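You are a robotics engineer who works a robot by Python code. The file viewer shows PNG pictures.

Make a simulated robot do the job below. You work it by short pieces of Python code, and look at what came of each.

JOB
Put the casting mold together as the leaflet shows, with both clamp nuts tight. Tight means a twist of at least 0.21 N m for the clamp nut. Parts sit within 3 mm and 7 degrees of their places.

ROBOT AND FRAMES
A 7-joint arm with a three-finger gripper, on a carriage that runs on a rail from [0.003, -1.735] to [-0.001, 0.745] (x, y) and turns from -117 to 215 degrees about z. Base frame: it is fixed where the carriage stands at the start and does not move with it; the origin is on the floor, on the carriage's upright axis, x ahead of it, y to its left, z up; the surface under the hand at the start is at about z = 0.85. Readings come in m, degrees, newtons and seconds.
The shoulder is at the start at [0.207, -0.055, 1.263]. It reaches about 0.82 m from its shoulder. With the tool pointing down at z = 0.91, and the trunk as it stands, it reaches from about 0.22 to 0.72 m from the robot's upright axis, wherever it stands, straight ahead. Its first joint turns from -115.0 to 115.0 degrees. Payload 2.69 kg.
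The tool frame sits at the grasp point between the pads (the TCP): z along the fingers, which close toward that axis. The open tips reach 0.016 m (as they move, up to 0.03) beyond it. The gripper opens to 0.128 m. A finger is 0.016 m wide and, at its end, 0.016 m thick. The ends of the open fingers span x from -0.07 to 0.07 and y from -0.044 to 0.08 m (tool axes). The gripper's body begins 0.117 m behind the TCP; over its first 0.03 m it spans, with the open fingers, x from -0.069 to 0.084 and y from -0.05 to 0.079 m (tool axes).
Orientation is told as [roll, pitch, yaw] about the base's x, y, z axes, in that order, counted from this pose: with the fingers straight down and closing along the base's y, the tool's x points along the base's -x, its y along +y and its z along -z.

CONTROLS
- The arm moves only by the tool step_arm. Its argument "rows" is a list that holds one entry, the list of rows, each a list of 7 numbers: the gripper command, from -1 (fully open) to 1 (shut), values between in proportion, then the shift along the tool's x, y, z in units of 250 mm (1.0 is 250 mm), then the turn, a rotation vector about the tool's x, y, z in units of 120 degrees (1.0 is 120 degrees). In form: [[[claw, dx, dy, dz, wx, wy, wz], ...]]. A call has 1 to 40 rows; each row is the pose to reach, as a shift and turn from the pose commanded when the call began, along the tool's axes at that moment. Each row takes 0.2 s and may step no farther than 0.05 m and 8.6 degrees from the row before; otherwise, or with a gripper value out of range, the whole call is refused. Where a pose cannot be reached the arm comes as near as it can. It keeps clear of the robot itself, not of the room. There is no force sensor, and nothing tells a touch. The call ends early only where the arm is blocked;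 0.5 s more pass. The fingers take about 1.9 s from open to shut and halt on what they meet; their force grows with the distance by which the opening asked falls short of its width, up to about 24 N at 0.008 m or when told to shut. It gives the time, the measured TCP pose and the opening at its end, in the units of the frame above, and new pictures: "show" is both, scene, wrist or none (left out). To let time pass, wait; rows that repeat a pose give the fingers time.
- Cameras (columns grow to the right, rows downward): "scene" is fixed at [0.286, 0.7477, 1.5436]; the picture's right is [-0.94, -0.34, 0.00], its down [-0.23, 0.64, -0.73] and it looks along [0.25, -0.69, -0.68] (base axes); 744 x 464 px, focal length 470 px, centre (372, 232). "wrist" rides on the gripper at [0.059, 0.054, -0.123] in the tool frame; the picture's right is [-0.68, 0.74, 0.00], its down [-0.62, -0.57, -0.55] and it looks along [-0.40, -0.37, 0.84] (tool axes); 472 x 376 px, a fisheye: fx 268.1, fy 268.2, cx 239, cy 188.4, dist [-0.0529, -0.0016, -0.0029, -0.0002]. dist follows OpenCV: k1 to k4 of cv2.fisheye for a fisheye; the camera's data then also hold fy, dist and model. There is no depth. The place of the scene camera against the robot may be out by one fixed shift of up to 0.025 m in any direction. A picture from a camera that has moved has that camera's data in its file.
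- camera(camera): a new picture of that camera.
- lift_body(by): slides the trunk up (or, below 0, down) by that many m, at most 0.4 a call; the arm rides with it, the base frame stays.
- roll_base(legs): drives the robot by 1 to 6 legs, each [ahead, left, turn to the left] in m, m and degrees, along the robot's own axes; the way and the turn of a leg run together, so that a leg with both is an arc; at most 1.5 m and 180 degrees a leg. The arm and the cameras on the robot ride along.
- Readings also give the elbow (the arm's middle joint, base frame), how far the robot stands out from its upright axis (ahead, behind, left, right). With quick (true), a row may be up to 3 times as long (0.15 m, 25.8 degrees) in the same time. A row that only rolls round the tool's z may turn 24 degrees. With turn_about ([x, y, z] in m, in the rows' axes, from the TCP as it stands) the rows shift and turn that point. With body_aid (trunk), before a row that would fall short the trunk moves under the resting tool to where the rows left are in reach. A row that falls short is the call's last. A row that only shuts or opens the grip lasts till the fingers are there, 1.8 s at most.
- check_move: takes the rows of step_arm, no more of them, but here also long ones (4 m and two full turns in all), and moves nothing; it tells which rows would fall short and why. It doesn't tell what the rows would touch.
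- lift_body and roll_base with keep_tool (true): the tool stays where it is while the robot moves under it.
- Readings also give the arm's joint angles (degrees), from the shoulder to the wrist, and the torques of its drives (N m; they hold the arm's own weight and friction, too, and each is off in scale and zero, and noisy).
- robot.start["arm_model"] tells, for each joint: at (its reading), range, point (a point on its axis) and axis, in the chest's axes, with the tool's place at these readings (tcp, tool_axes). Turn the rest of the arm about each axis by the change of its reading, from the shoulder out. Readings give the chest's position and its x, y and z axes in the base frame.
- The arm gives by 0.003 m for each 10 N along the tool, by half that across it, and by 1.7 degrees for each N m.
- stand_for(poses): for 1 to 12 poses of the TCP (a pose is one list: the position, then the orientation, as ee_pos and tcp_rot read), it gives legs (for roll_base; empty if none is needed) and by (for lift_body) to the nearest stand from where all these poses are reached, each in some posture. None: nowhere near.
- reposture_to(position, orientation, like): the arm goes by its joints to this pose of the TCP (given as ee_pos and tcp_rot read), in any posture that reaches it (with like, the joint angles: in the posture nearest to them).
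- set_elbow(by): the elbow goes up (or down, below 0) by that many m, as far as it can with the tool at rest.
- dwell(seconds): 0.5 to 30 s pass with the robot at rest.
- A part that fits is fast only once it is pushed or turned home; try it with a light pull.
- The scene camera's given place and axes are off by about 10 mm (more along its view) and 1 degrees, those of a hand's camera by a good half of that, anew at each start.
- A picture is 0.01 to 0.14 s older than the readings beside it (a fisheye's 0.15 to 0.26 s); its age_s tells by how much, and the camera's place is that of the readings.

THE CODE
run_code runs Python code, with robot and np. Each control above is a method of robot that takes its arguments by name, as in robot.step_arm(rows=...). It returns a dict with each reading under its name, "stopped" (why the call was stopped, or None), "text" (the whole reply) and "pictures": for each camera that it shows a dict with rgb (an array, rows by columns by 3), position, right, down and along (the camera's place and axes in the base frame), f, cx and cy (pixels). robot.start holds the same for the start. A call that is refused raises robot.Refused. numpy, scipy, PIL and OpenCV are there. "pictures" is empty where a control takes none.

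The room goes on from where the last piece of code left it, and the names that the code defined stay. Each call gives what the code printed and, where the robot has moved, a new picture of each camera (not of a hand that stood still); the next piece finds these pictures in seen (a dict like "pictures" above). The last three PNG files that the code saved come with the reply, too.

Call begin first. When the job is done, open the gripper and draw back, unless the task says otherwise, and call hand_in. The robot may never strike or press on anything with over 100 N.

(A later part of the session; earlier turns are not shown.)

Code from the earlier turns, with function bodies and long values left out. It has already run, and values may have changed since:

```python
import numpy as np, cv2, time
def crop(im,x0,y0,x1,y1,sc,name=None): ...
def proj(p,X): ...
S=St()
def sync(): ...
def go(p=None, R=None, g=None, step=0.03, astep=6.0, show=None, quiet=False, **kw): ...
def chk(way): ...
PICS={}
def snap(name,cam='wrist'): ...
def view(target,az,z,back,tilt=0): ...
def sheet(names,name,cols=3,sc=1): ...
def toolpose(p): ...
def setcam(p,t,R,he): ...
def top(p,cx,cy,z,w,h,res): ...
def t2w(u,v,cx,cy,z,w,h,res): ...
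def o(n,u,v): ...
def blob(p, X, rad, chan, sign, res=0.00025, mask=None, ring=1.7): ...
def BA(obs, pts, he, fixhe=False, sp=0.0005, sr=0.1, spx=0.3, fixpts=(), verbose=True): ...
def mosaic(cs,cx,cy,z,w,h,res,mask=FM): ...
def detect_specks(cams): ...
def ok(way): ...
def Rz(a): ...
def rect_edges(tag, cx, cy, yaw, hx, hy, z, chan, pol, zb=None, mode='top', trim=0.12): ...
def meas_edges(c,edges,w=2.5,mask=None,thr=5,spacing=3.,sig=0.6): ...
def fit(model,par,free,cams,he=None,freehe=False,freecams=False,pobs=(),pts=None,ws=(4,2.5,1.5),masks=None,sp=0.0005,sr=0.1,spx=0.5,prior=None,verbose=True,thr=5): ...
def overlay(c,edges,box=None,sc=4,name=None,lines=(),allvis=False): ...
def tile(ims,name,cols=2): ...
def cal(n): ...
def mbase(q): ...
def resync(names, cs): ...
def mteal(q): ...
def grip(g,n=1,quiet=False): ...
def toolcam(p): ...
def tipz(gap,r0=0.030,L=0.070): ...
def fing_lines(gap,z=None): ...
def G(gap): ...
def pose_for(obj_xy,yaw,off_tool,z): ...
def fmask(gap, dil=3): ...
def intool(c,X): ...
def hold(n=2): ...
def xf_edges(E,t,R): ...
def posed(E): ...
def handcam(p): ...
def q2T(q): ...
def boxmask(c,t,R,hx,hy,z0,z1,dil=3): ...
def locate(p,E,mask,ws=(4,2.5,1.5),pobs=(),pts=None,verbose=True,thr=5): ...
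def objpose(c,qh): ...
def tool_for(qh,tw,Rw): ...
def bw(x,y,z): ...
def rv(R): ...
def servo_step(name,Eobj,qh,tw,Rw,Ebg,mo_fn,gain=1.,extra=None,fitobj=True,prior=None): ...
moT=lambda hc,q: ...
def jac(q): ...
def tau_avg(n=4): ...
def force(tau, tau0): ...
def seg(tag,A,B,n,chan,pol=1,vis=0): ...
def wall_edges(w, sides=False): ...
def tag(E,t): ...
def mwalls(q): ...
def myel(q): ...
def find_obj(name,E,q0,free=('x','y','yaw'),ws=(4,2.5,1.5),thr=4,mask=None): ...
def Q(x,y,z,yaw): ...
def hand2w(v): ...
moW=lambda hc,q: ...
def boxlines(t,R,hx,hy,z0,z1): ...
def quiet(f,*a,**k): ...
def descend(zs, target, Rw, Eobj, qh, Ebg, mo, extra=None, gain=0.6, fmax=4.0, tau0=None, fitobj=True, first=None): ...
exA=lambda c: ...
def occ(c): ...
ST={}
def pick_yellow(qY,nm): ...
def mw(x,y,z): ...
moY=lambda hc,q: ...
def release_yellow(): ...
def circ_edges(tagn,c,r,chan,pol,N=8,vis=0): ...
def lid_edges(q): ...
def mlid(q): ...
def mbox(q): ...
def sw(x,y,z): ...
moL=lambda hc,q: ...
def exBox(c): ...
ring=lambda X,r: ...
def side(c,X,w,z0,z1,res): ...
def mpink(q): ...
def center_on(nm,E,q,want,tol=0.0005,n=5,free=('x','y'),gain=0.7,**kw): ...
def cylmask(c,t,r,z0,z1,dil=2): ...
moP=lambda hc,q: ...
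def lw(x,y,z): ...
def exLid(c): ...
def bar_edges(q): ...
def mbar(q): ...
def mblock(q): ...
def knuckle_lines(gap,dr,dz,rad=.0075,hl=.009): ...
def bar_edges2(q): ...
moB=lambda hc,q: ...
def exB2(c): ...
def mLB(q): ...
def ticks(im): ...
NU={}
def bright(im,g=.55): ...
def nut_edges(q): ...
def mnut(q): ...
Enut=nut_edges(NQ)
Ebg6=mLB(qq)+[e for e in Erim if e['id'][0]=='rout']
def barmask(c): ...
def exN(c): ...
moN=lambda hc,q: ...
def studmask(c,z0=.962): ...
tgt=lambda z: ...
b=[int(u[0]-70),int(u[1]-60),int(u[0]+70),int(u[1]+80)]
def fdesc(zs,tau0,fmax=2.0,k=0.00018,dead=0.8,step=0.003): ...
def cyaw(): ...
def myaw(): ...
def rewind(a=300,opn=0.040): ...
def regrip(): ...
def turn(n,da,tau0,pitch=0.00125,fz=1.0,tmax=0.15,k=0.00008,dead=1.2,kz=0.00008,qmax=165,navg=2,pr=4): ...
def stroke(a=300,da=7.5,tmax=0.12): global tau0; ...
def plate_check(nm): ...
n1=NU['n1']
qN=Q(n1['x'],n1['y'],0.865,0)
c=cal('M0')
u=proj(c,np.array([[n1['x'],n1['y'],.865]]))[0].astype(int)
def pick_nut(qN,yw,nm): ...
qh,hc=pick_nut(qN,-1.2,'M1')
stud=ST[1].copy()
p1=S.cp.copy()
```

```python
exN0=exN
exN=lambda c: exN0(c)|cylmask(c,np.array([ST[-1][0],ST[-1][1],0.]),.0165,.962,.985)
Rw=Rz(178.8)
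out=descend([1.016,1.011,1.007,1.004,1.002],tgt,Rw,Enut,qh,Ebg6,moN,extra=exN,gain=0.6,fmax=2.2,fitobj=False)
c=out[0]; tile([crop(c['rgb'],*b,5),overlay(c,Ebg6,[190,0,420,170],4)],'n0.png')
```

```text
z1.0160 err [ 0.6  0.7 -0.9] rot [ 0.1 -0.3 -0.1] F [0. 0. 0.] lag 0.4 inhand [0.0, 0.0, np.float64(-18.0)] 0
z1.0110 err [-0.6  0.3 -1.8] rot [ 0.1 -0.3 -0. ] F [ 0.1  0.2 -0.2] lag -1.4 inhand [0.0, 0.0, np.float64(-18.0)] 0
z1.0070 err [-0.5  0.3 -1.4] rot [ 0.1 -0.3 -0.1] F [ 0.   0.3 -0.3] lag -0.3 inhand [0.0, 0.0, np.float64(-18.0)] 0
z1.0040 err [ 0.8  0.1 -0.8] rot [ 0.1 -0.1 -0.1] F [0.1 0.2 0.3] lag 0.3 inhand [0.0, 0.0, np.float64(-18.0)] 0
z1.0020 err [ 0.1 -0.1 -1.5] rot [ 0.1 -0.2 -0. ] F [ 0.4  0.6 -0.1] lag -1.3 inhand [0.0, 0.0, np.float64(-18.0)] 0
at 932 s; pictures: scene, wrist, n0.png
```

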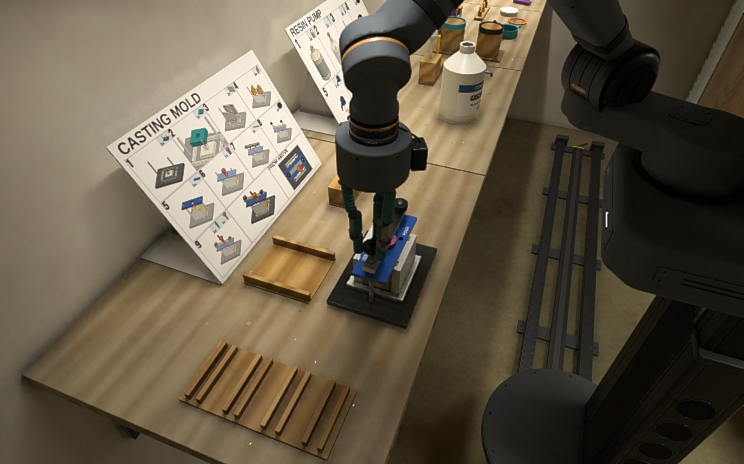

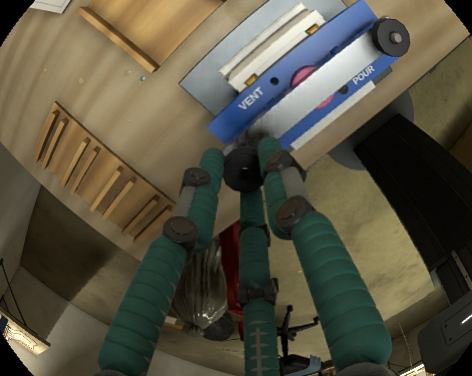

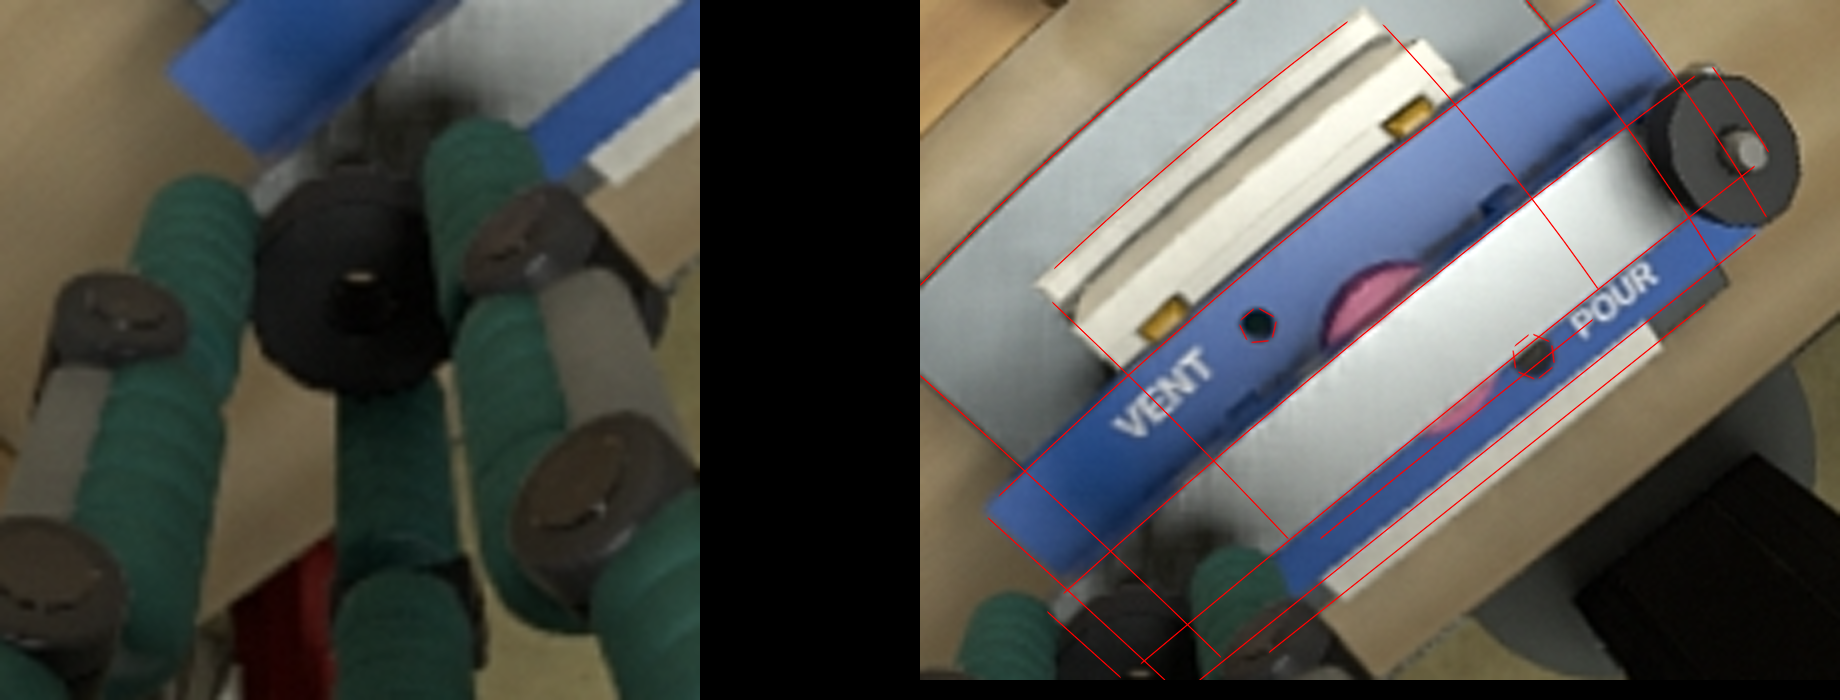

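```python
tauN=descend.tau0.copy()
p1=S.cp.copy(); p1[:2]+=[.0002,.0003]; go(p1,quiet=True)
fdesc(np.arange(S.cp[2]-.001,0.9985,-0.001),tauN,fmax=1.8)
snap('M2'); crop(PICS['M2']['rgb'],*b,6,'n0.png')
```

```text
cz 1.0190 p [0.4835 0.2477 1.0182] lag [ 1.3  1.  -0.8] F [ 0.3  0.4 -0.2] t7 -0.13 gap 0.0284
cz 1.0180 p [0.4821 0.247  1.0174] lag [-0.1  0.3 -0.6] F [0.2 0.3 0. ] t7 -0.10 gap 0.0284
cz 1.0170 p [0.4818 0.2465 1.0157] lag [-0.4 -0.2 -1.3] F [0.2 0.6 0.2] t7 -0.11 gap 0.0284
cz 1.0160 p [0.4818 0.2475 1.0151] lag [-0.4  0.8 -0.9] F [ 0.3  0.8 -0.2] t7 -0.10 gap 0.0284
cz 1.0150 p [0.4828 0.2476 1.0146] lag [ 0.5  0.8 -0.4] F [0.3 1.  0.1] t7 -0.11 gap 0.0284
cz 1.0140 p [0.4812 0.248  1.0132] lag [-1.2  1.  -0.8] F [ 0.1  0.6 -0.1] t7 -0.10 gap 0.0284
cz 1.0130 p [0.4826 0.2478 1.0124] lag [ 0.2  0.8 -0.6] F [ 0.2  0.4 -0.2] t7 -0.08 gap 0.0284
cz 1.0120 p [0.4826 0.2478 1.0124] lag [0.2 0.8 0.4] F [ 0.3  0.3 -0. ] t7 -0.10 gap 0.0284
cz 1.0110 p [0.4824 0.2486 1.0098] lag [ 0.   1.6 -1.2] F [ 0.3  0.5 -0.3] t7 -0.10 gap 0.0284
cz 1.0100 p [0.4825 0.2491 1.0095] lag [ 0.1  2.1 -0.5] F [ 0.4  0.7 -0.4] t7 -0.11 gap 0.0284
cz 1.0090 p [0.4834 0.2479 1.0082] lag [ 1.   0.7 -0.8] F [-1.6  0.1  0.1] t7 -0.10 gap 0.0284
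cz 1.0080 p [0.4829 0.2483 1.0068] lag [ 0.8  1.1 -1.2] F [-0.3  0.5  0.5] t7 -0.09 gap 0.0284
cz 1.0070 p [0.4831 0.2482 1.0059] lag [ 1.   1.  -1.1] F [ 0.   0.4 -0.1] t7 -0.10 gap 0.0284
cz 1.0060 p [0.4822 0.2481 1.0049] lag [ 0.1  0.9 -1.1] F [ 0.3  0.4 -0.1] t7 -0.11 gap 0.0284
cz 1.0050 p [0.4832 0.2472 1.0032] lag [ 1.1  0.  -1.8] F [-2.1  0.3  0.4] t7 -0.08 gap 0.0284
cz 1.0040 p [0.4824 0.2484 1.004 ] lag [ 0.6  1.2 -0. ] F [-0.3  0.7  0.5] t7 -0.11 gap 0.0284
cz 1.0030 p [0.4824 0.2483 1.0039] lag [0.6 1.1 0.9] F [-0.1  0.5  0.5] t7 -0.11 gap 0.0284
cz 1.0020 p [0.4821 0.2463 1.0018] lag [ 0.3 -0.9 -0.2] F [ 0.6  0.7 -0.5] t7 -0.12 gap 0.0284
cz 1.0010 p [0.4814 0.2483 1.0002] lag [-0.5  1.  -0.8] F [0.5 0.6 1.2] t7 -0.11 gap 0.0284
cz 1.0000 p [0.4814 0.2482 1.0002] lag [-0.5  0.9  0.2] F [0.5 0.4 2.7] t7 -0.08 gap 0.0284
contact
at 955 s; pictures: scene, wrist, n0.png
```

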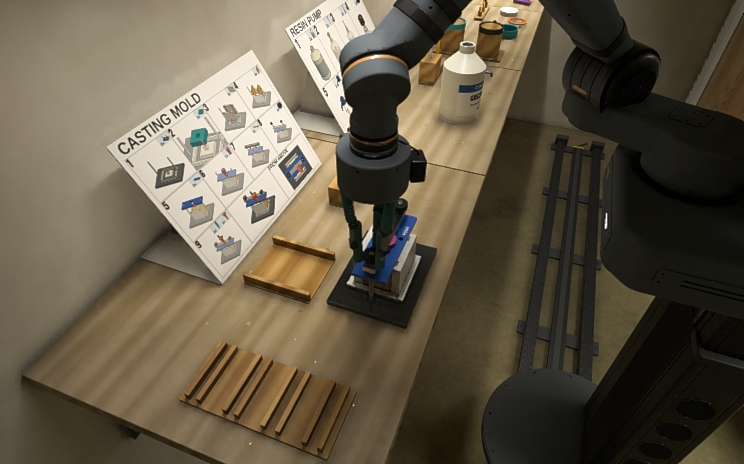

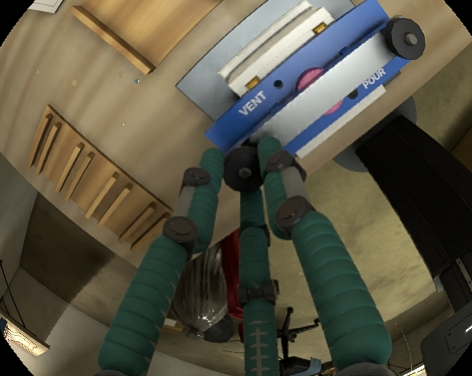

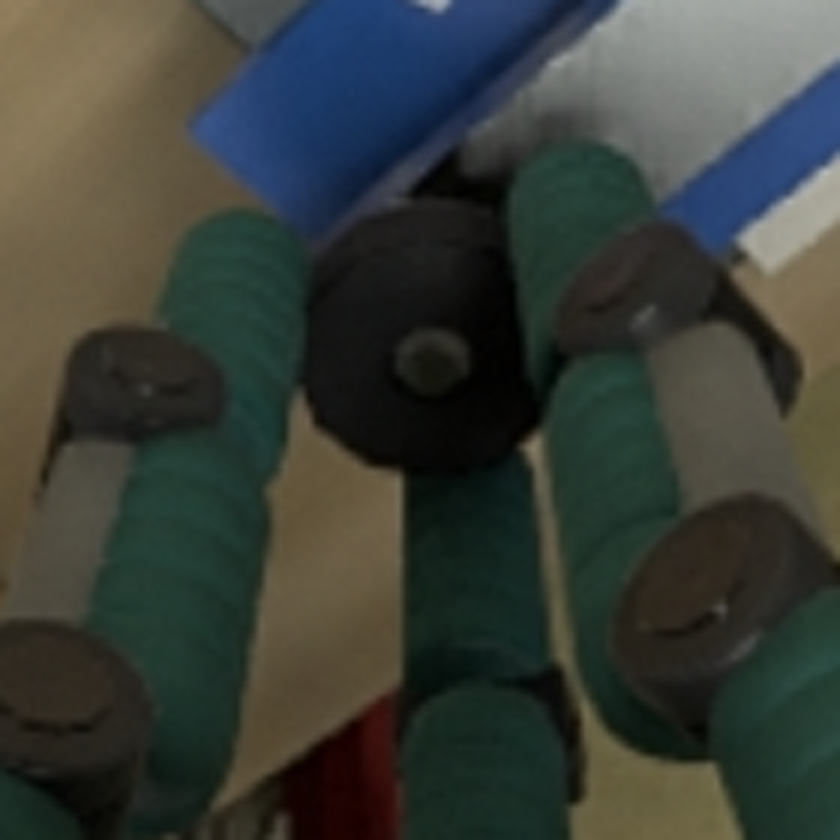

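```python
tau0=tauN.copy()
turn(30,10,tau0,fz=2.5,tmax=0.14,pr=3)
z0=S.cp[2]
for dz in (0.0006,0.0012,0.0018,0.0024,0.003):
    p1=S.cp.copy(); p1[2]=z0+dz; go(p1,quiet=True); tau=tau_avg(3); F=force(tau,tauN)
    print(dz,(S.p*1e3).round(1),F[:3].round(1))
    if F[2]<-2.5: break
snap('M3'); crop(PICS['M3']['rgb'],*b,6,'n0.png')
```

```text
yaw 148.8 ye -0.2 cp [ 482.1  247.4 1000. ] F [0.5 2.1 2.4] dt7 [0.06 0.03 0.04] gap 0.0284 q7 -117.7
yaw 118.8 ye -0.2 cp [482.3 247.8 999.9] F [2.6 1.6 2.9] dt7 [0.03 0.08 0.04] gap 0.0284 q7 -87.4
yaw 88.8 ye 0.2 cp [482.7 248.  999.9] F [1.7 0.4 3.1] dt7 [0.03 0.06 0.04] gap 0.0284 q7 -57.8
yaw 58.8 ye -0.1 cp [483.1 248.1 999.9] F [1.2 0.8 2.9] dt7 [0.03 0.06 0.04] gap 0.0284 q7 -27.2
yaw 28.8 ye -0.2 cp [483.5 247.9 999.7] F [ 1.8 -2.2  1.4] dt7 [0.03 0.02 0.07] gap 0.0284 q7 2.5
yaw -1.2 ye -0.4 cp [483.6 247.5 999.2] F [ 1.5 -1.9  1.7] dt7 [ 0.04 -0.03  0.04] gap 0.0284 q7 32.9
yaw -31.2 ye -0.3 cp [483.8 247.  999. ] F [-0.8 -2.2  2.3] dt7 [ 0.02 -0.02  0.03] gap 0.0284 q7 62.6
yaw -61.2 ye -0.2 cp [483.5 246.7 999.1] F [-2.1 -0.4  1.6] dt7 [-0.03  0.04  0.04] gap 0.0284 q7 92.8
yaw -91.2 ye -0.2 cp [483.1 246.6 998.9] F [-2.8  1.6  1.5] dt7 [0.06 0.02 0.04] gap 0.0284 q7 122.6
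yaw -121.2 ye -0.2 cp [482.6 246.9 998.7] F [-0.8  2.9  1.7] dt7 [0.06 0.02 0.03] gap 0.0284 q7 152.5
None
0.0006 [ 481.8  248.3 1000.2] [-0.6  3.   1.5]
0.0012 [ 481.8  248.4 1000.2] [ 0.4  1.3 -0.7]
0.0018 [ 481.8  248.4 1000.2] [ 0.5  0.7 -1.1]
0.0024 [ 481.8  248.4 1000.2] [-2.   1.8 -3. ]
at 1000 s; pictures: scene, wrist, n0.png
```

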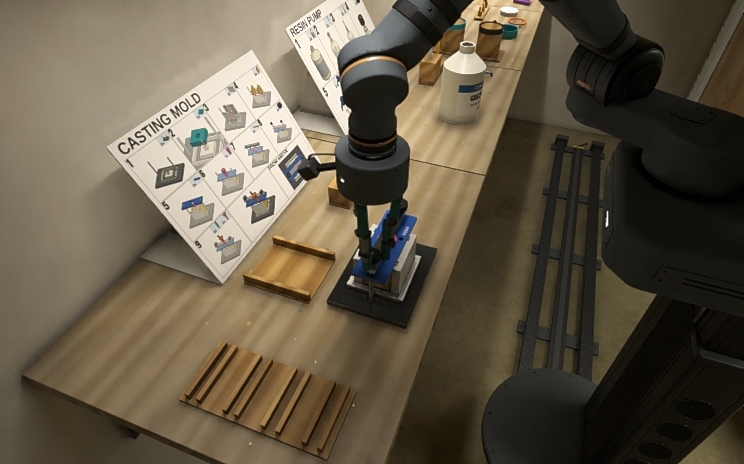

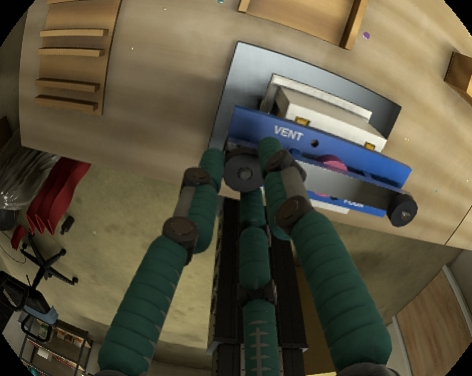

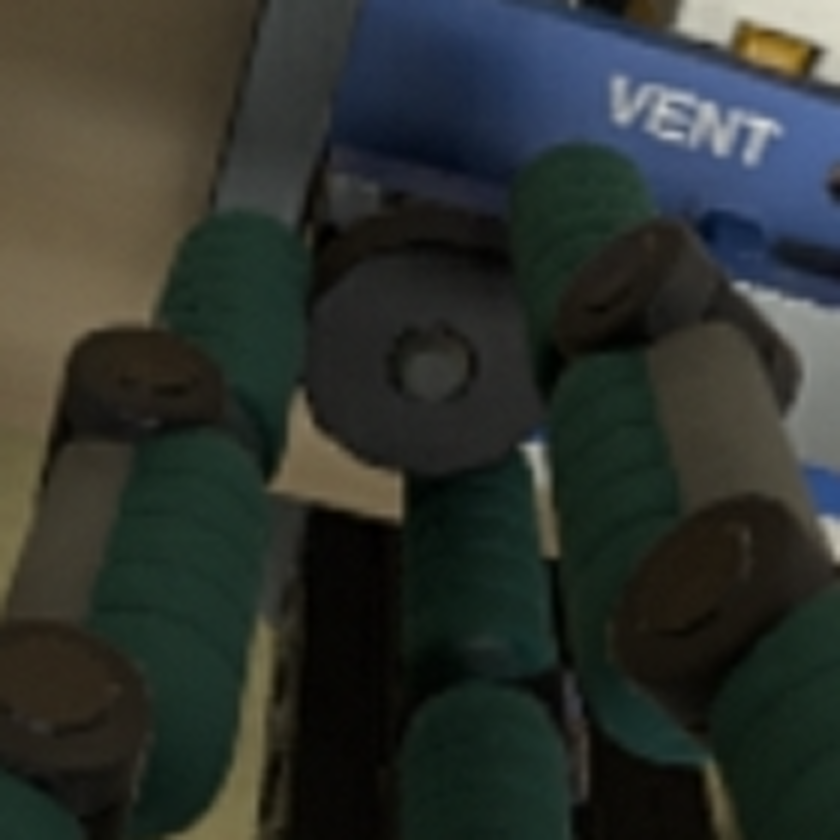

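```python
go([0.4826,0.2472,z0+0.0008],quiet=True)
def stroke(a=300,da=7.5,tmax=0.12,ctr=None):
    global tau0
    p1=S.cp.copy(); p1[2]+=0.0002; go(p1,quiet=True)
    rewind(a)
    if ctr is not None: go([ctr[0],ctr[1],S.cp[2]],quiet=True)
    tau0=tau_avg(5); print('tau0',tau0.round(2))
    regrip()
    return turn(int(a/da),da,tau0,tmax=tmax)
for i in range(2):
    res=stroke(da=10,ctr=(0.4825,0.2472))
    if res: break
snap('M4'); crop(PICS['M4']['rgb'],*b,6,'n0.png')
```

```text
g 0.375 gap 0.0391 p [0.4827 0.2468 0.9983] t 1002.1
free end [  0.05  -0.96 -14.48  -4.98   0.05   0.    -0.1 ]
t1012.1 p [0.4817, 0.2481, 0.9987] rot [-0.1, 0.2, 178.8] gap 0.0391 err [-0.9  0.9 -1. ] [ 0.1 -0.2  0. ] q [23.5, -68.2, 38.5, 98.2, -13.1, 50.2, -147.3]
tau0 [ -0.04  -0.96 -14.1   -4.81   0.05   0.03  -0.1 ]
g 0.6875 gap 0.0284 p [0.4833 0.2485 0.9982] t 1016.4
after grip F [ 0.12 -0.26 -0.23  0.   -0.01  0.05]
yaw 138.8 ye 0.1 cp [482.8 247.1 999.3] F [ 0.2 -0.7  0.1] dt7 [ 0.02  0.05  0.02 -0.01] gap 0.0284 q7 -107.2
yaw 98.8 ye 0.1 cp [482.8 247.1 998.7] F [ 0.7 -2.4  0.2] dt7 [-0.    0.02 -0.07 -0.03] gap 0.0284 q7 -67.6
yaw 58.8 ye 0.1 cp [482.7 246.8 998.4] F [-2.7 -0.8 -0.6] dt7 [-0.04  0.03 -0.02 -0.01] gap 0.0284 q7 -27.5
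yaw 18.8 ye 0.0 cp [482.3 246.7 998.2] F [-0.1  0.1 -0.5] dt7 [ 0.01 -0.03  0.01 -0.04] gap 0.0284 q7 12.7
yaw -21.2 ye 0.0 cp [482.2 247.1 998.1] F [-0.8  2.6 -0.2] dt7 [-0.   -0.01  0.06  0.03] gap 0.0284 q7 52.6
yaw -61.2 ye -0.1 cp [482.2 247.5 997.7] F [-0.7  2.5 -0.6] dt7 [ 0.01 -0.02  0.04 -0.01] gap 0.0284 q7 92.6
yaw -101.2 ye -0.1 cp [482.2 248.  997.7] F [0.5 0.3 2.4] dt7 [ 0.01  0.06  0.03 -0.05] gap 0.0284 q7 132.2
yaw -121.2 ye 0.1 cp [482.2 248.  997.8] F [ 0.3  0.1 -0.7] dt7 [ 0.02 -0.  ] gap 0.0284 q7 152.2
None
g 0.375 gap 0.0403 p [0.4813 0.2481 0.9978] t 1059.4
free end [  0.    -1.03 -14.47  -5.01   0.05  -0.02  -0.1 ]
t1069.2 p [0.4827, 0.2484, 0.9983] rot [-0.2, 0.0, 178.9] gap 0.0403 err [0.5 0.4 0.3] [ 0.2 -0.   0.1] q [24.5, -69.4, 39.3, 97.5, -13.0, 50.1, -147.4]
tau0 [ -0.07  -0.95 -14.22  -4.84   0.06   0.02  -0.1 ]
g 0.6875 gap 0.028 p [0.4818 0.247  0.9968] t 1073.9
after grip F [-2.37 -1.17 -0.08 -0.03  0.04  0.03]
yaw 138.8 ye -0.2 cp [482.3 247.1 997.4] F [-1.9 -0.4  2.8] dt7 [-0.02 -0.01  0.03 -0.01] gap 0.028 q7 -106.7
yaw 98.8 ye 0.0 cp [482.1 247.3 997. ] F [0.9 0.5 2.6] dt7 [-0.01  0.01 -0.03  0.02] gap 0.028 q7 -66.7
yaw 58.8 ye -0.2 cp [482.1 247.3 996.8] F [0.7 0.4 1.5] dt7 [-0.01 -0.04 -0.03 -0.06] gap 0.028 q7 -26.8
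yaw 18.8 ye -0.1 cp [482.2 247.6 996.9] F [-0.3  2.2  2.1] dt7 [-0.    0.02  0.02 -0.03] gap 0.028 q7 12.9
yaw -21.2 ye -0.1 cp [482.7 248.1 996.8] F [0.2 0.2 0.8] dt7 [ 0.04 -0.02  0.08  0.01] gap 0.028 q7 53.1
yaw -61.2 ye -0.1 cp [482.9 248.  996.8] F [ 2.9 -1.3  2.3] dt7 [ 0.04 -0.08 -0.01  0.04] gap 0.028 q7 92.9
yaw -101.2 ye 0.2 cp [483.2 247.7 996.5] F [ 0.3 -0.9  1.8] dt7 [-0.02 -0.02  0.03 -0.03] gap 0.028 q7 132.5
yaw -121.2 ye -0.2 cp [483.3 247.5 996.6] F [-0.6 -2.9  2.3] dt7 [-0.01  0.  ] gap 0.028 q7 153.0
None
at 1115 s; pictures: scene, wrist, n0.png
```

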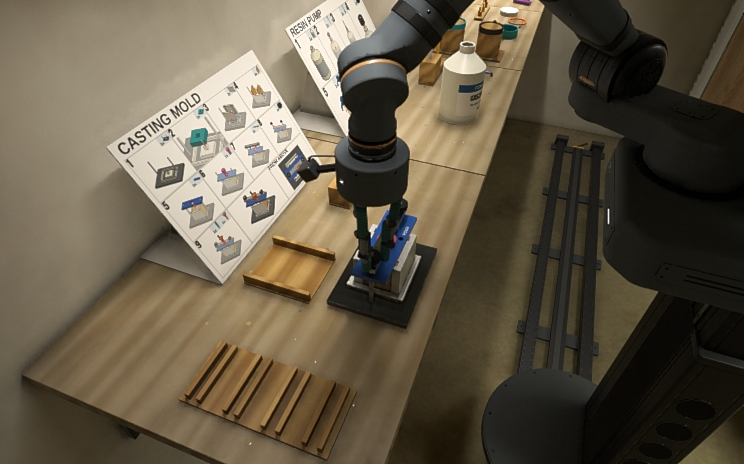

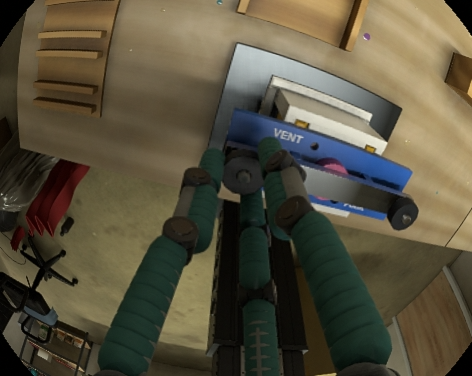

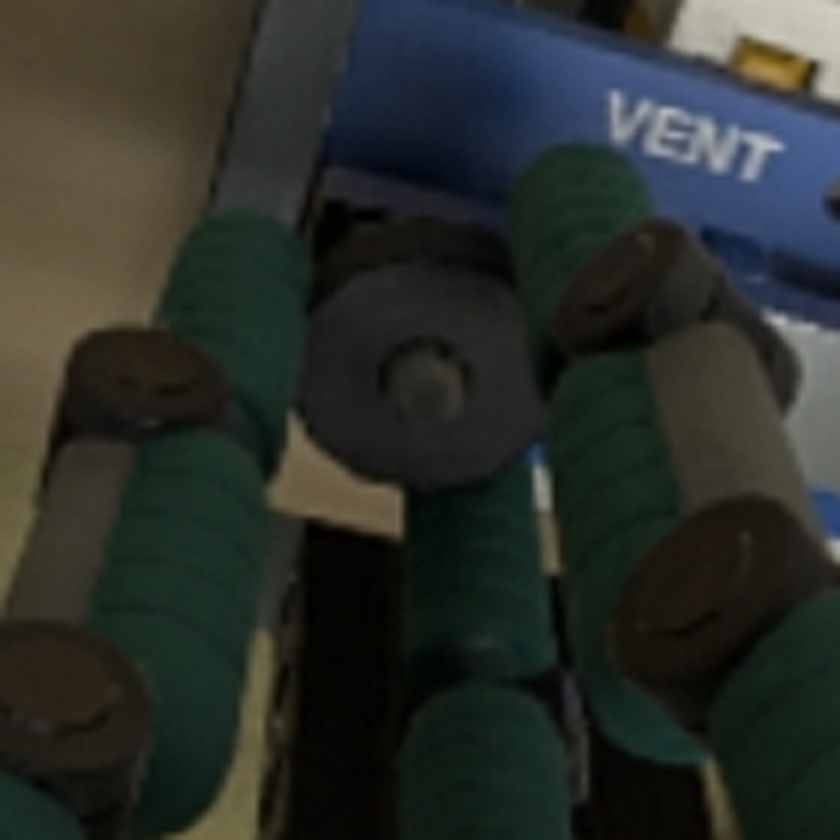

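```python
def stroke(a=300,da=7.5,tmax=0.12,ctr=None,z=None,n=None):
    global tau0
    p1=S.cp.copy(); p1[2]+=0.0002; go(p1,quiet=True)
    rewind(a)
    if ctr is not None: go([ctr[0],ctr[1],S.cp[2] if z is None else z],quiet=True)
    tau0=tau_avg(6); print('tau0',tau0.round(2))
    regrip()
    return turn(n or int(a/da),da,tau0,tmax=tmax)
res=stroke(da=7.5,ctr=(0.4826,0.2474),z=0.9978)
snap('M5'); crop(PICS['M5']['rgb'],*b,6,'n0.png')
```

```text
g 0.375 gap 0.0403 p [0.4839 0.2481 0.9957] t 1116.1
free end [  0.03  -0.99 -14.62  -4.92   0.05  -0.01  -0.13]
t1126.2 p [0.4826, 0.2478, 0.9967] rot [0.0, 0.2, 178.8] gap 0.0403 err [-0.7  0.3 -0.1] [-0.  -0.2  0. ] q [22.3, -66.9, 37.7, 99.6, -13.2, 49.5, -147.2]
tau0 [ -0.09  -1.   -13.85  -4.9    0.06   0.02  -0.1 ]
g 0.6875 gap 0.0283 p [0.4822 0.2471 0.9967] t 1131.3
after grip F [ 0.12  0.56 -0.47  0.06  0.01 -0.02]
yaw 148.8 ye 0.0 cp [482.5 247.8 997.2] F [0.4 0.9 1.7] dt7 [-0.04 -0.04  0.02 -0.06] gap 0.0283 q7 -116.9
yaw 118.8 ye 0.1 cp [482.8 248.  996.9] F [0.9 0.7 1.7] dt7 [-0.02 -0.06 -0.04  0.02] gap 0.0283 q7 -86.7
yaw 88.8 ye -0.1 cp [482.9 248.  996.8] F [0.9 0.2 2.2] dt7 [-0.02 -0.06 -0.07  0.  ] gap 0.0283 q7 -56.9
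yaw 58.8 ye 0.1 cp [483.2 247.7 996.6] F [ 0.7  0.  -0.2] dt7 [0.   0.03 0.05 0.03] gap 0.0283 q7 -27.0
yaw 28.8 ye 0.0 cp [483.2 247.6 996.3] F [ 1.1 -2.   2.3] dt7 [-0.04  0.02 -0.06  0.01] gap 0.0283 q7 2.7
yaw -1.2 ye -0.1 cp [483.3 247.1 996.6] F [-2.4 -0.8 -1.3] dt7 [ 0.02  0.01 -0.05 -0.02] gap 0.0283 q7 32.6
yaw -31.2 ye -0.1 cp [483.2 246.9 996.2] F [ 0.4 -0.2 -0.6] dt7 [-0.03  0.01 -0.   -0.05] gap 0.0283 q7 62.7
yaw -61.2 ye -0.2 cp [482.8 246.8 996.2] F [-0.1  0.3 -0.9] dt7 [-0.01 -0.01  0.   -0.02] gap 0.0283 q7 92.8
yaw -91.2 ye -0.1 cp [482.7 246.8 996. ] F [-2.4 -0.7 -0. ] dt7 [ 0.04 -0.04 -0.   -0.01] gap 0.0283 q7 122.5
yaw -121.2 ye -0.2 cp [482.5 246.9 995.7] F [-1.9  1.8  1.8] dt7 [-0.02 -0.05  0.01  0.03] gap 0.0283 q7 152.4
None
at 1180 s; pictures: scene, wrist, n0.png
```

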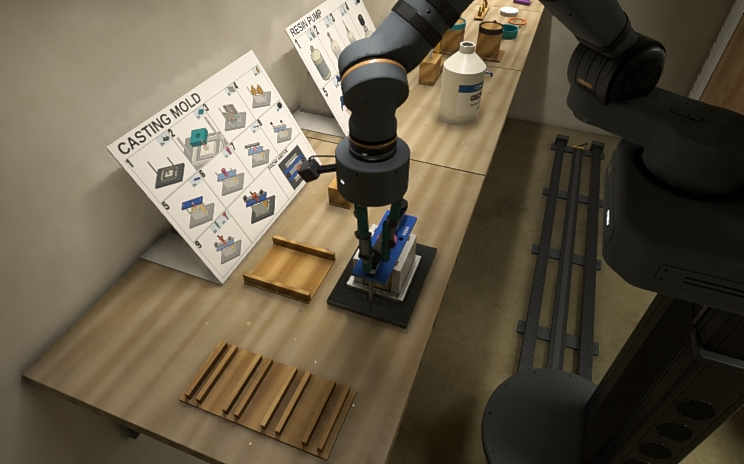

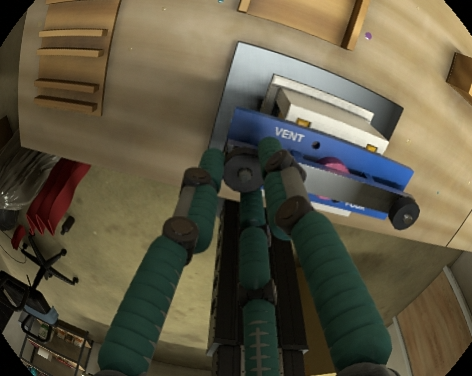

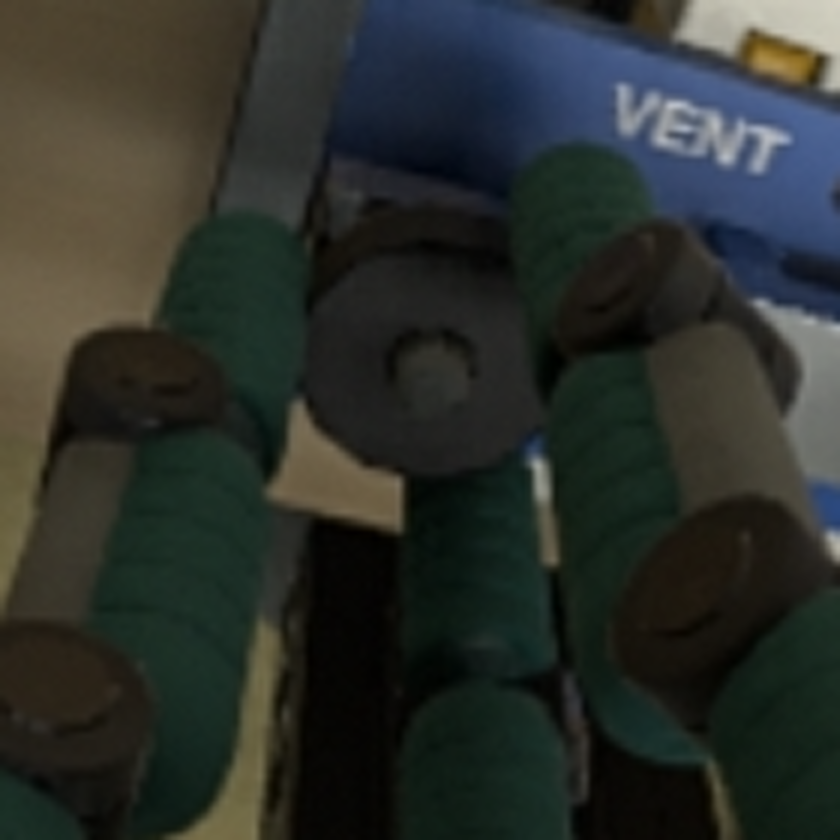

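```python
res=stroke(da=5,ctr=(0.4826,0.2474),z=0.9965,tmax=0.11)
snap('M6'); crop(PICS['M6']['rgb'],*b,6,'n0.png')
```

```text
g 0.375 gap 0.0404 p [0.4812 0.2474 0.9965] t 1181.5
free end [ -0.04  -0.95 -14.39  -4.84   0.05  -0.01  -0.11]
t1191.3 p [0.4815, 0.249, 0.9953] rot [0.1, 0.2, 178.9] gap 0.0404 err [-1.   2.1 -0.6] [-0.1 -0.2  0.1] q [24.5, -69.5, 39.4, 97.8, -13.4, 49.7, -146.8]
tau0 [  0.02  -0.97 -14.12  -4.75   0.06   0.02  -0.12]
g 0.6875 gap 0.0284 p [0.4825 0.2476 0.9964] t 1196.1
after grip F [ 0.29 -0.11 -0.3   0.09  0.07  0.05]
yaw 158.8 ye -0.1 cp [483.1 247.4 995.9] F [ 1.4 -1.5  1.7] dt7 [ 0.02  0.01  0.05 -0.02] gap 0.0284 q7 -126.6
yaw 138.8 ye 0.0 cp [483.2 247.3 996.3] F [0.1 1.8 1.8] dt7 [0.03 0.02 0.04 0.06] gap 0.0284 q7 -107.1
yaw 118.8 ye -0.1 cp [483.2 247.4 996.6] F [ 0.3  0.3 -0.3] dt7 [0.04 0.04 0.04 0.04] gap 0.0284 q7 -86.9
yaw 98.8 ye 0.1 cp [483.2 247.4 996.4] F [ 0.1  0.2 -0.5] dt7 [-0.02  0.03  0.03  0.02] gap 0.0284 q7 -67.2
yaw 78.8 ye 0.0 cp [483.  247.4 996.2] F [ 0.4 -1.6  2.4] dt7 [0.06 0.03 0.05 0.07] gap 0.0284 q7 -47.1
yaw 58.8 ye 0.0 cp [482.5 246.9 995.9] F [-0.8 -0.3 -3.8] dt7 [0.01 0.01 0.03 0.02] gap 0.0284 q7 -27.1
yaw 38.8 ye 0.0 cp [482.5 246.9 995. ] F [-2.6 -1.  -0.6] dt7 [ 0.06  0.02 -0.    0.04] gap 0.0284 q7 -7.0
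yaw 18.8 ye -0.1 cp [482.3 246.8 995.1] F [ 1.  -0.3  2.9] dt7 [0.04 0.07 0.03 0.02] gap 0.0284 q7 13.2
yaw -1.2 ye 0.2 cp [482.3 246.8 995.2] F [ 0.4 -0.1  1.9] dt7 [0.04 0.01 0.04 0.05] gap 0.0284 q7 32.9
yaw -21.2 ye 0.1 cp [482.1 247.  995.3] F [-0.2 -0.1 -0.3] dt7 [0.04 0.03 0.02 0.05] gap 0.0284 q7 53.1
yaw -41.2 ye -0.2 cp [482.1 247.2 994.7] F [0.2 0.  1.9] dt7 [-0.06 -0.06  0.06  0.05] gap 0.0284 q7 73.4
yaw -61.2 ye -0.1 cp [482.2 247.6 994.6] F [-0.3  2.2  1.6] dt7 [ 0.05  0.01 -0.04  0.01] gap 0.0284 q7 93.0
yaw -81.2 ye -0.3 cp [482.1 247.7 994.7] F [0.  0.4 1.5] dt7 [-0.02 -0.02  0.03  0.05] gap 0.0284 q7 113.1
yaw -101.2 ye 0.0 cp [482.1 247.9 994.6] F [ 0.4 -0.2  1.1] dt7 [0.02 0.02 0.03 0.02] gap 0.0284 q7 132.9
yaw -121.2 ye 0.0 cp [482.1 247.9 994.4] F [ 0.3 -0.1  1.1] dt7 [0.04 0.03 0.07 0.06] gap 0.0284 q7 152.9
None
at 1270 s; pictures: scene, wrist, n0.png
```

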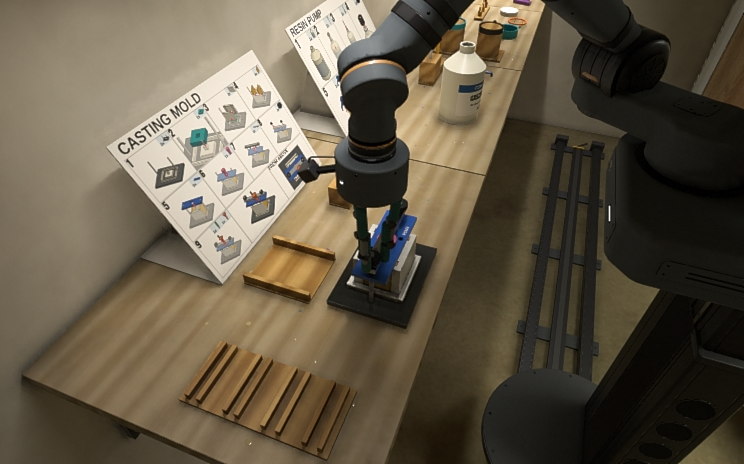

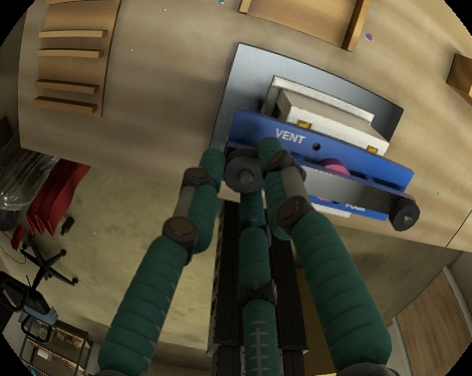

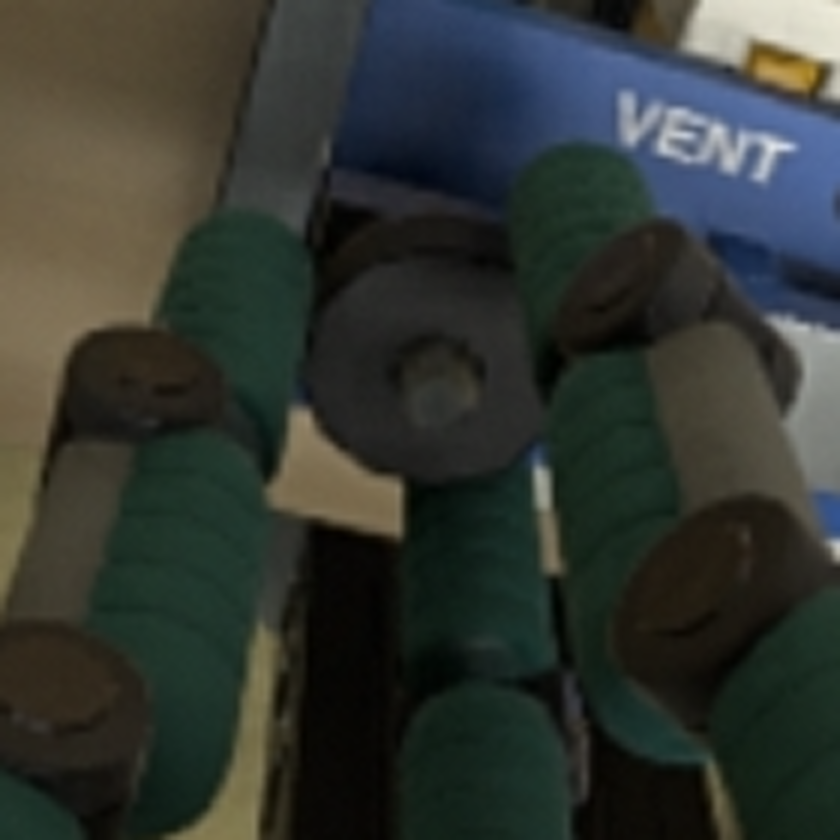

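```python
grip(G(0.032),quiet=True); grip(G(0.046))
NUT2=dict(cp=S.cp.copy(),yaw=cyaw())
p1=S.cp.copy(); p1[2]=1.06; go(p1,step=0.01)
```

```text
g 0.28125 gap 0.0454 p [0.4833 0.2487 0.993 ] t 1271.2
t1273.0 p [0.482, 0.2487, 1.0602] rot [0.1, 0.0, -121.2] gap 0.0454 err [-0.1  0.8  0.2] [-0.1 -0.1  0. ] q [27.5, -72.9, 34.5, 90.7, -17.5, 64.3, 149.2]
at 1273 s; pictures: scene, wrist
```

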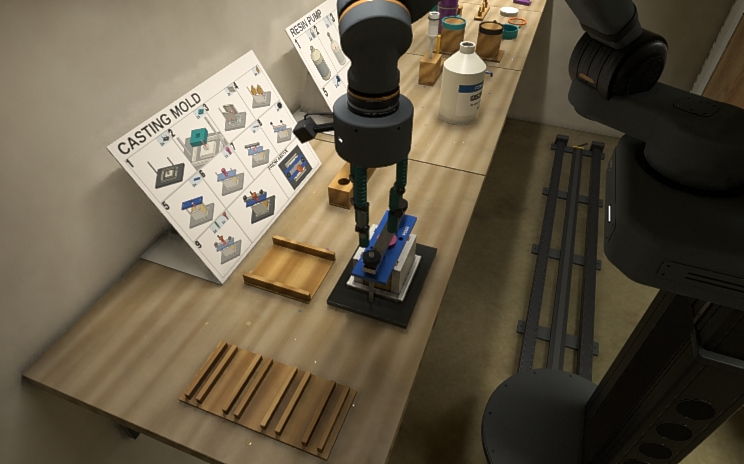

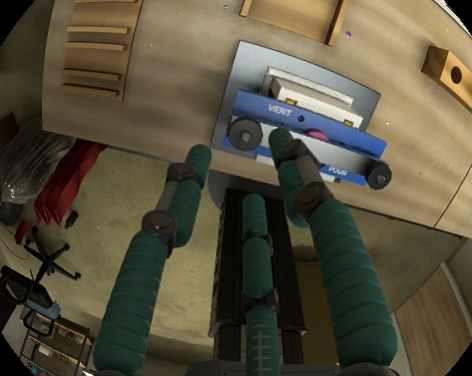

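```python
CTR={-1:np.array([0.4826,0.1030]),1:np.array([0.4826,0.2474])}
def goto_nut(sg,yw,z,ztop):
    global stud,tau0
    stud=ST[sg].copy()
    if S.cp[2]<1.04:
        p1=S.cp.copy(); p1[2]=1.05; go(p1,step=0.01,quiet=True)
    a=(yw-cyaw())%360
    if S.q[6]-a<-200: a-=360
    n=max(1,int(np.ceil(abs(a)/100)))
    go([CTR[sg][0],CTR[sg][1],1.05],step=0.02,quiet=True)
    for i in range(n): go(None,Rz(a/n)@S.cR,astep=8,quiet=(i<n-1))
    go([CTR[sg][0],CTR[sg][1],1.02],step=0.01,quiet=True); hold(2)
    c,qN,th=find_obj('GN',Enut,Q(stud[0],stud[1],ztop,yw),free=('x','y'),ws=(4,2.5,1.5))
    assert np.abs(th[:2]).max()<0.003
    go([CTR[sg][0],CTR[sg][1],z],step=0.006,quiet=True); hold(2)
    c,qN,th=find_obj('GN',Enut,Q(stud[0],stud[1],ztop,yw),free=('x','y'),ws=(4,2.5,1.5))
    assert np.abs(th[:2]).max()<0.002
    tau0=tau_avg(6); print('tau0',tau0.round(2))
    return c,qN
c,qN=goto_nut(-1,158.8,0.9972,0.9785)
overlay(c,posed(Enut)(qN),b,6,'n0.png')
```

```text
t1283.5 p [0.4822, 0.1041, 1.0503] rot [-0.1, 0.2, 158.9] gap 0.0454 err [-0.4  1.1  0.3] [ 0.  -0.2  0.1] q [41.5, -71.1, 26.0, 108.1, -14.1, 53.2, -143.4]
edges 23 med px 0.24 x=482.16(0.13) y=103.39(0.14)
GN in hand [ -0.6   0.2 -41.7] rel yaw [ 0.1 -0.1  0.3]
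edges 18 med px 0.23 x=482.71(0.12) y=104.13(0.14)
GN in hand [  0.4  -0.2 -19.3] rel yaw [ 0.1 -0.1  0.3]
tau0 [ -0.06  -0.99 -13.14  -4.49   0.06   0.01  -0.12]
at 1289 s; pictures: scene, wrist, n0.png
```

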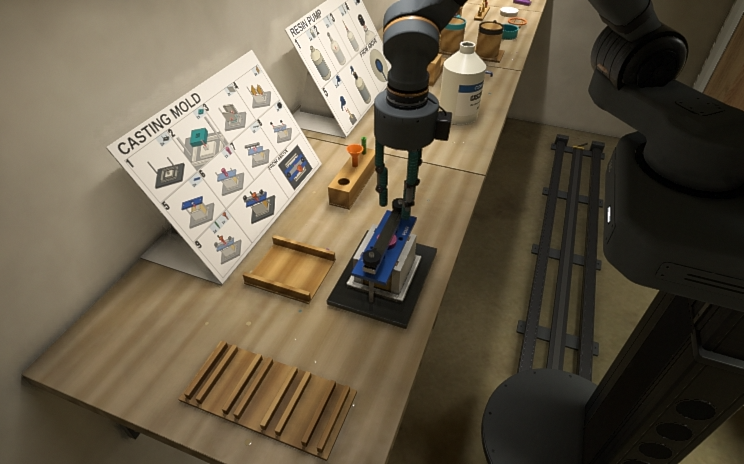

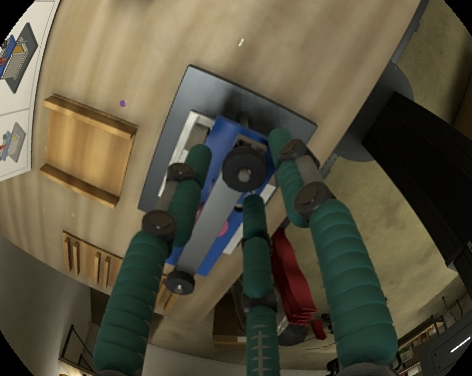

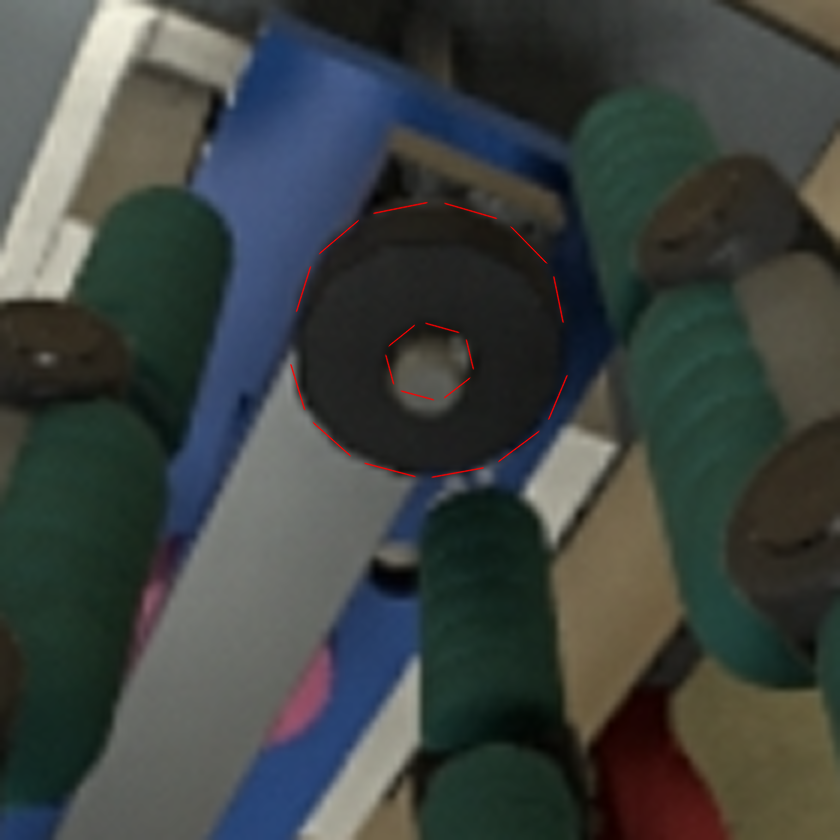

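```python
p1=S.cp.copy(); p1[2]=0.9965; go(p1,quiet=True); tau0=tau_avg(6)
regrip()
res=turn(60,5,tau0,tmax=0.11)
snap('N12'); crop(PICS['N12']['rgb'],*b,6,'n0.png')
```

```text
g 0.6875 gap 0.0284 p [0.4827 0.1039 0.9961] t 1293.5
after grip F [ 2.31  0.44 -0.19  0.01 -0.08  0.01]
yaw 138.8 ye -0.2 cp [482.8 103.1 996. ] F [-0.2 -0.2  0.4] dt7 [0.03 0.   0.01 0.  ] gap 0.0284 q7 -119.6
yaw 118.8 ye -0.1 cp [482.8 103.1 995.8] F [-0.1 -0.4 -0.2] dt7 [ 0.03  0.    0.02 -0.01] gap 0.0284 q7 -99.7
yaw 98.8 ye 0.1 cp [482.8 102.9 995.6] F [-0.1 -0.4  2.7] dt7 [-0.02  0.07  0.05  0.04] gap 0.0284 q7 -79.8
yaw 78.8 ye 0.0 cp [482.9 102.7 995.9] F [0.2 0.1 0.2] dt7 [0.02 0.   0.06 0.04] gap 0.0284 q7 -59.7
yaw 58.8 ye -0.1 cp [482.9 102.7 995.6] F [-0.1 -0.4  2.3] dt7 [ 0.05 -0.01  0.   -0.  ] gap 0.0284 q7 -39.7
yaw 38.8 ye 0.0 cp [482.8 102.6 995.9] F [-1.8 -0.7  2.5] dt7 [-0.02  0.    0.    0.06] gap 0.0284 q7 -20.2
yaw 18.8 ye 0.2 cp [482.5 102.7 995.7] F [-1.   2.2 -0.7] dt7 [-0.02  0.06  0.03  0.02] gap 0.0284 q7 -0.4
yaw -1.2 ye 0.0 cp [482.4 103.1 995.4] F [0.1 0.1 2.2] dt7 [0.08 0.02 0.04 0.06] gap 0.0284 q7 19.8
yaw -21.2 ye -0.1 cp [482.3 103.2 995.7] F [-0.6  2.   1.6] dt7 [0.   0.05 0.02 0.  ] gap 0.0284 q7 39.7
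yaw -41.2 ye -0.1 cp [482.  103.8 995.7] F [0.  0.6 2.9] dt7 [ 0.04  0.07 -0.02  0.03] gap 0.0284 q7 59.9
yaw -61.2 ye 0.2 cp [482.  104.  995.5] F [-0.3  0.   0.6] dt7 [ 0.07  0.04 -0.01  0.04] gap 0.0284 q7 80.3
yaw -81.2 ye 0.1 cp [482.  104.  995.6] F [ 0.5  0.1 -1.1] dt7 [0.07 0.04 0.04 0.06] gap 0.0284 q7 100.6
yaw -101.2 ye 0.0 cp [482.  104.  995.4] F [0.7 0.1 1.4] dt7 [0.03 0.06 0.05 0.05] gap 0.0284 q7 120.5
yaw -121.2 ye 0.1 cp [482.5 104.1 995.4] F [2.2 0.3 1.5] dt7 [0.06 0.07 0.1  0.1 ] gap 0.0284 q7 139.9
yaw -136.2 ye 0.1 cp [482.7 104.1 995.3] F [2.1 0.9 1. ] dt7 [0.1  0.08 0.12] gap 0.0284 q7 155.0
torque
at 1375 s; pictures: scene, wrist, n0.png
```

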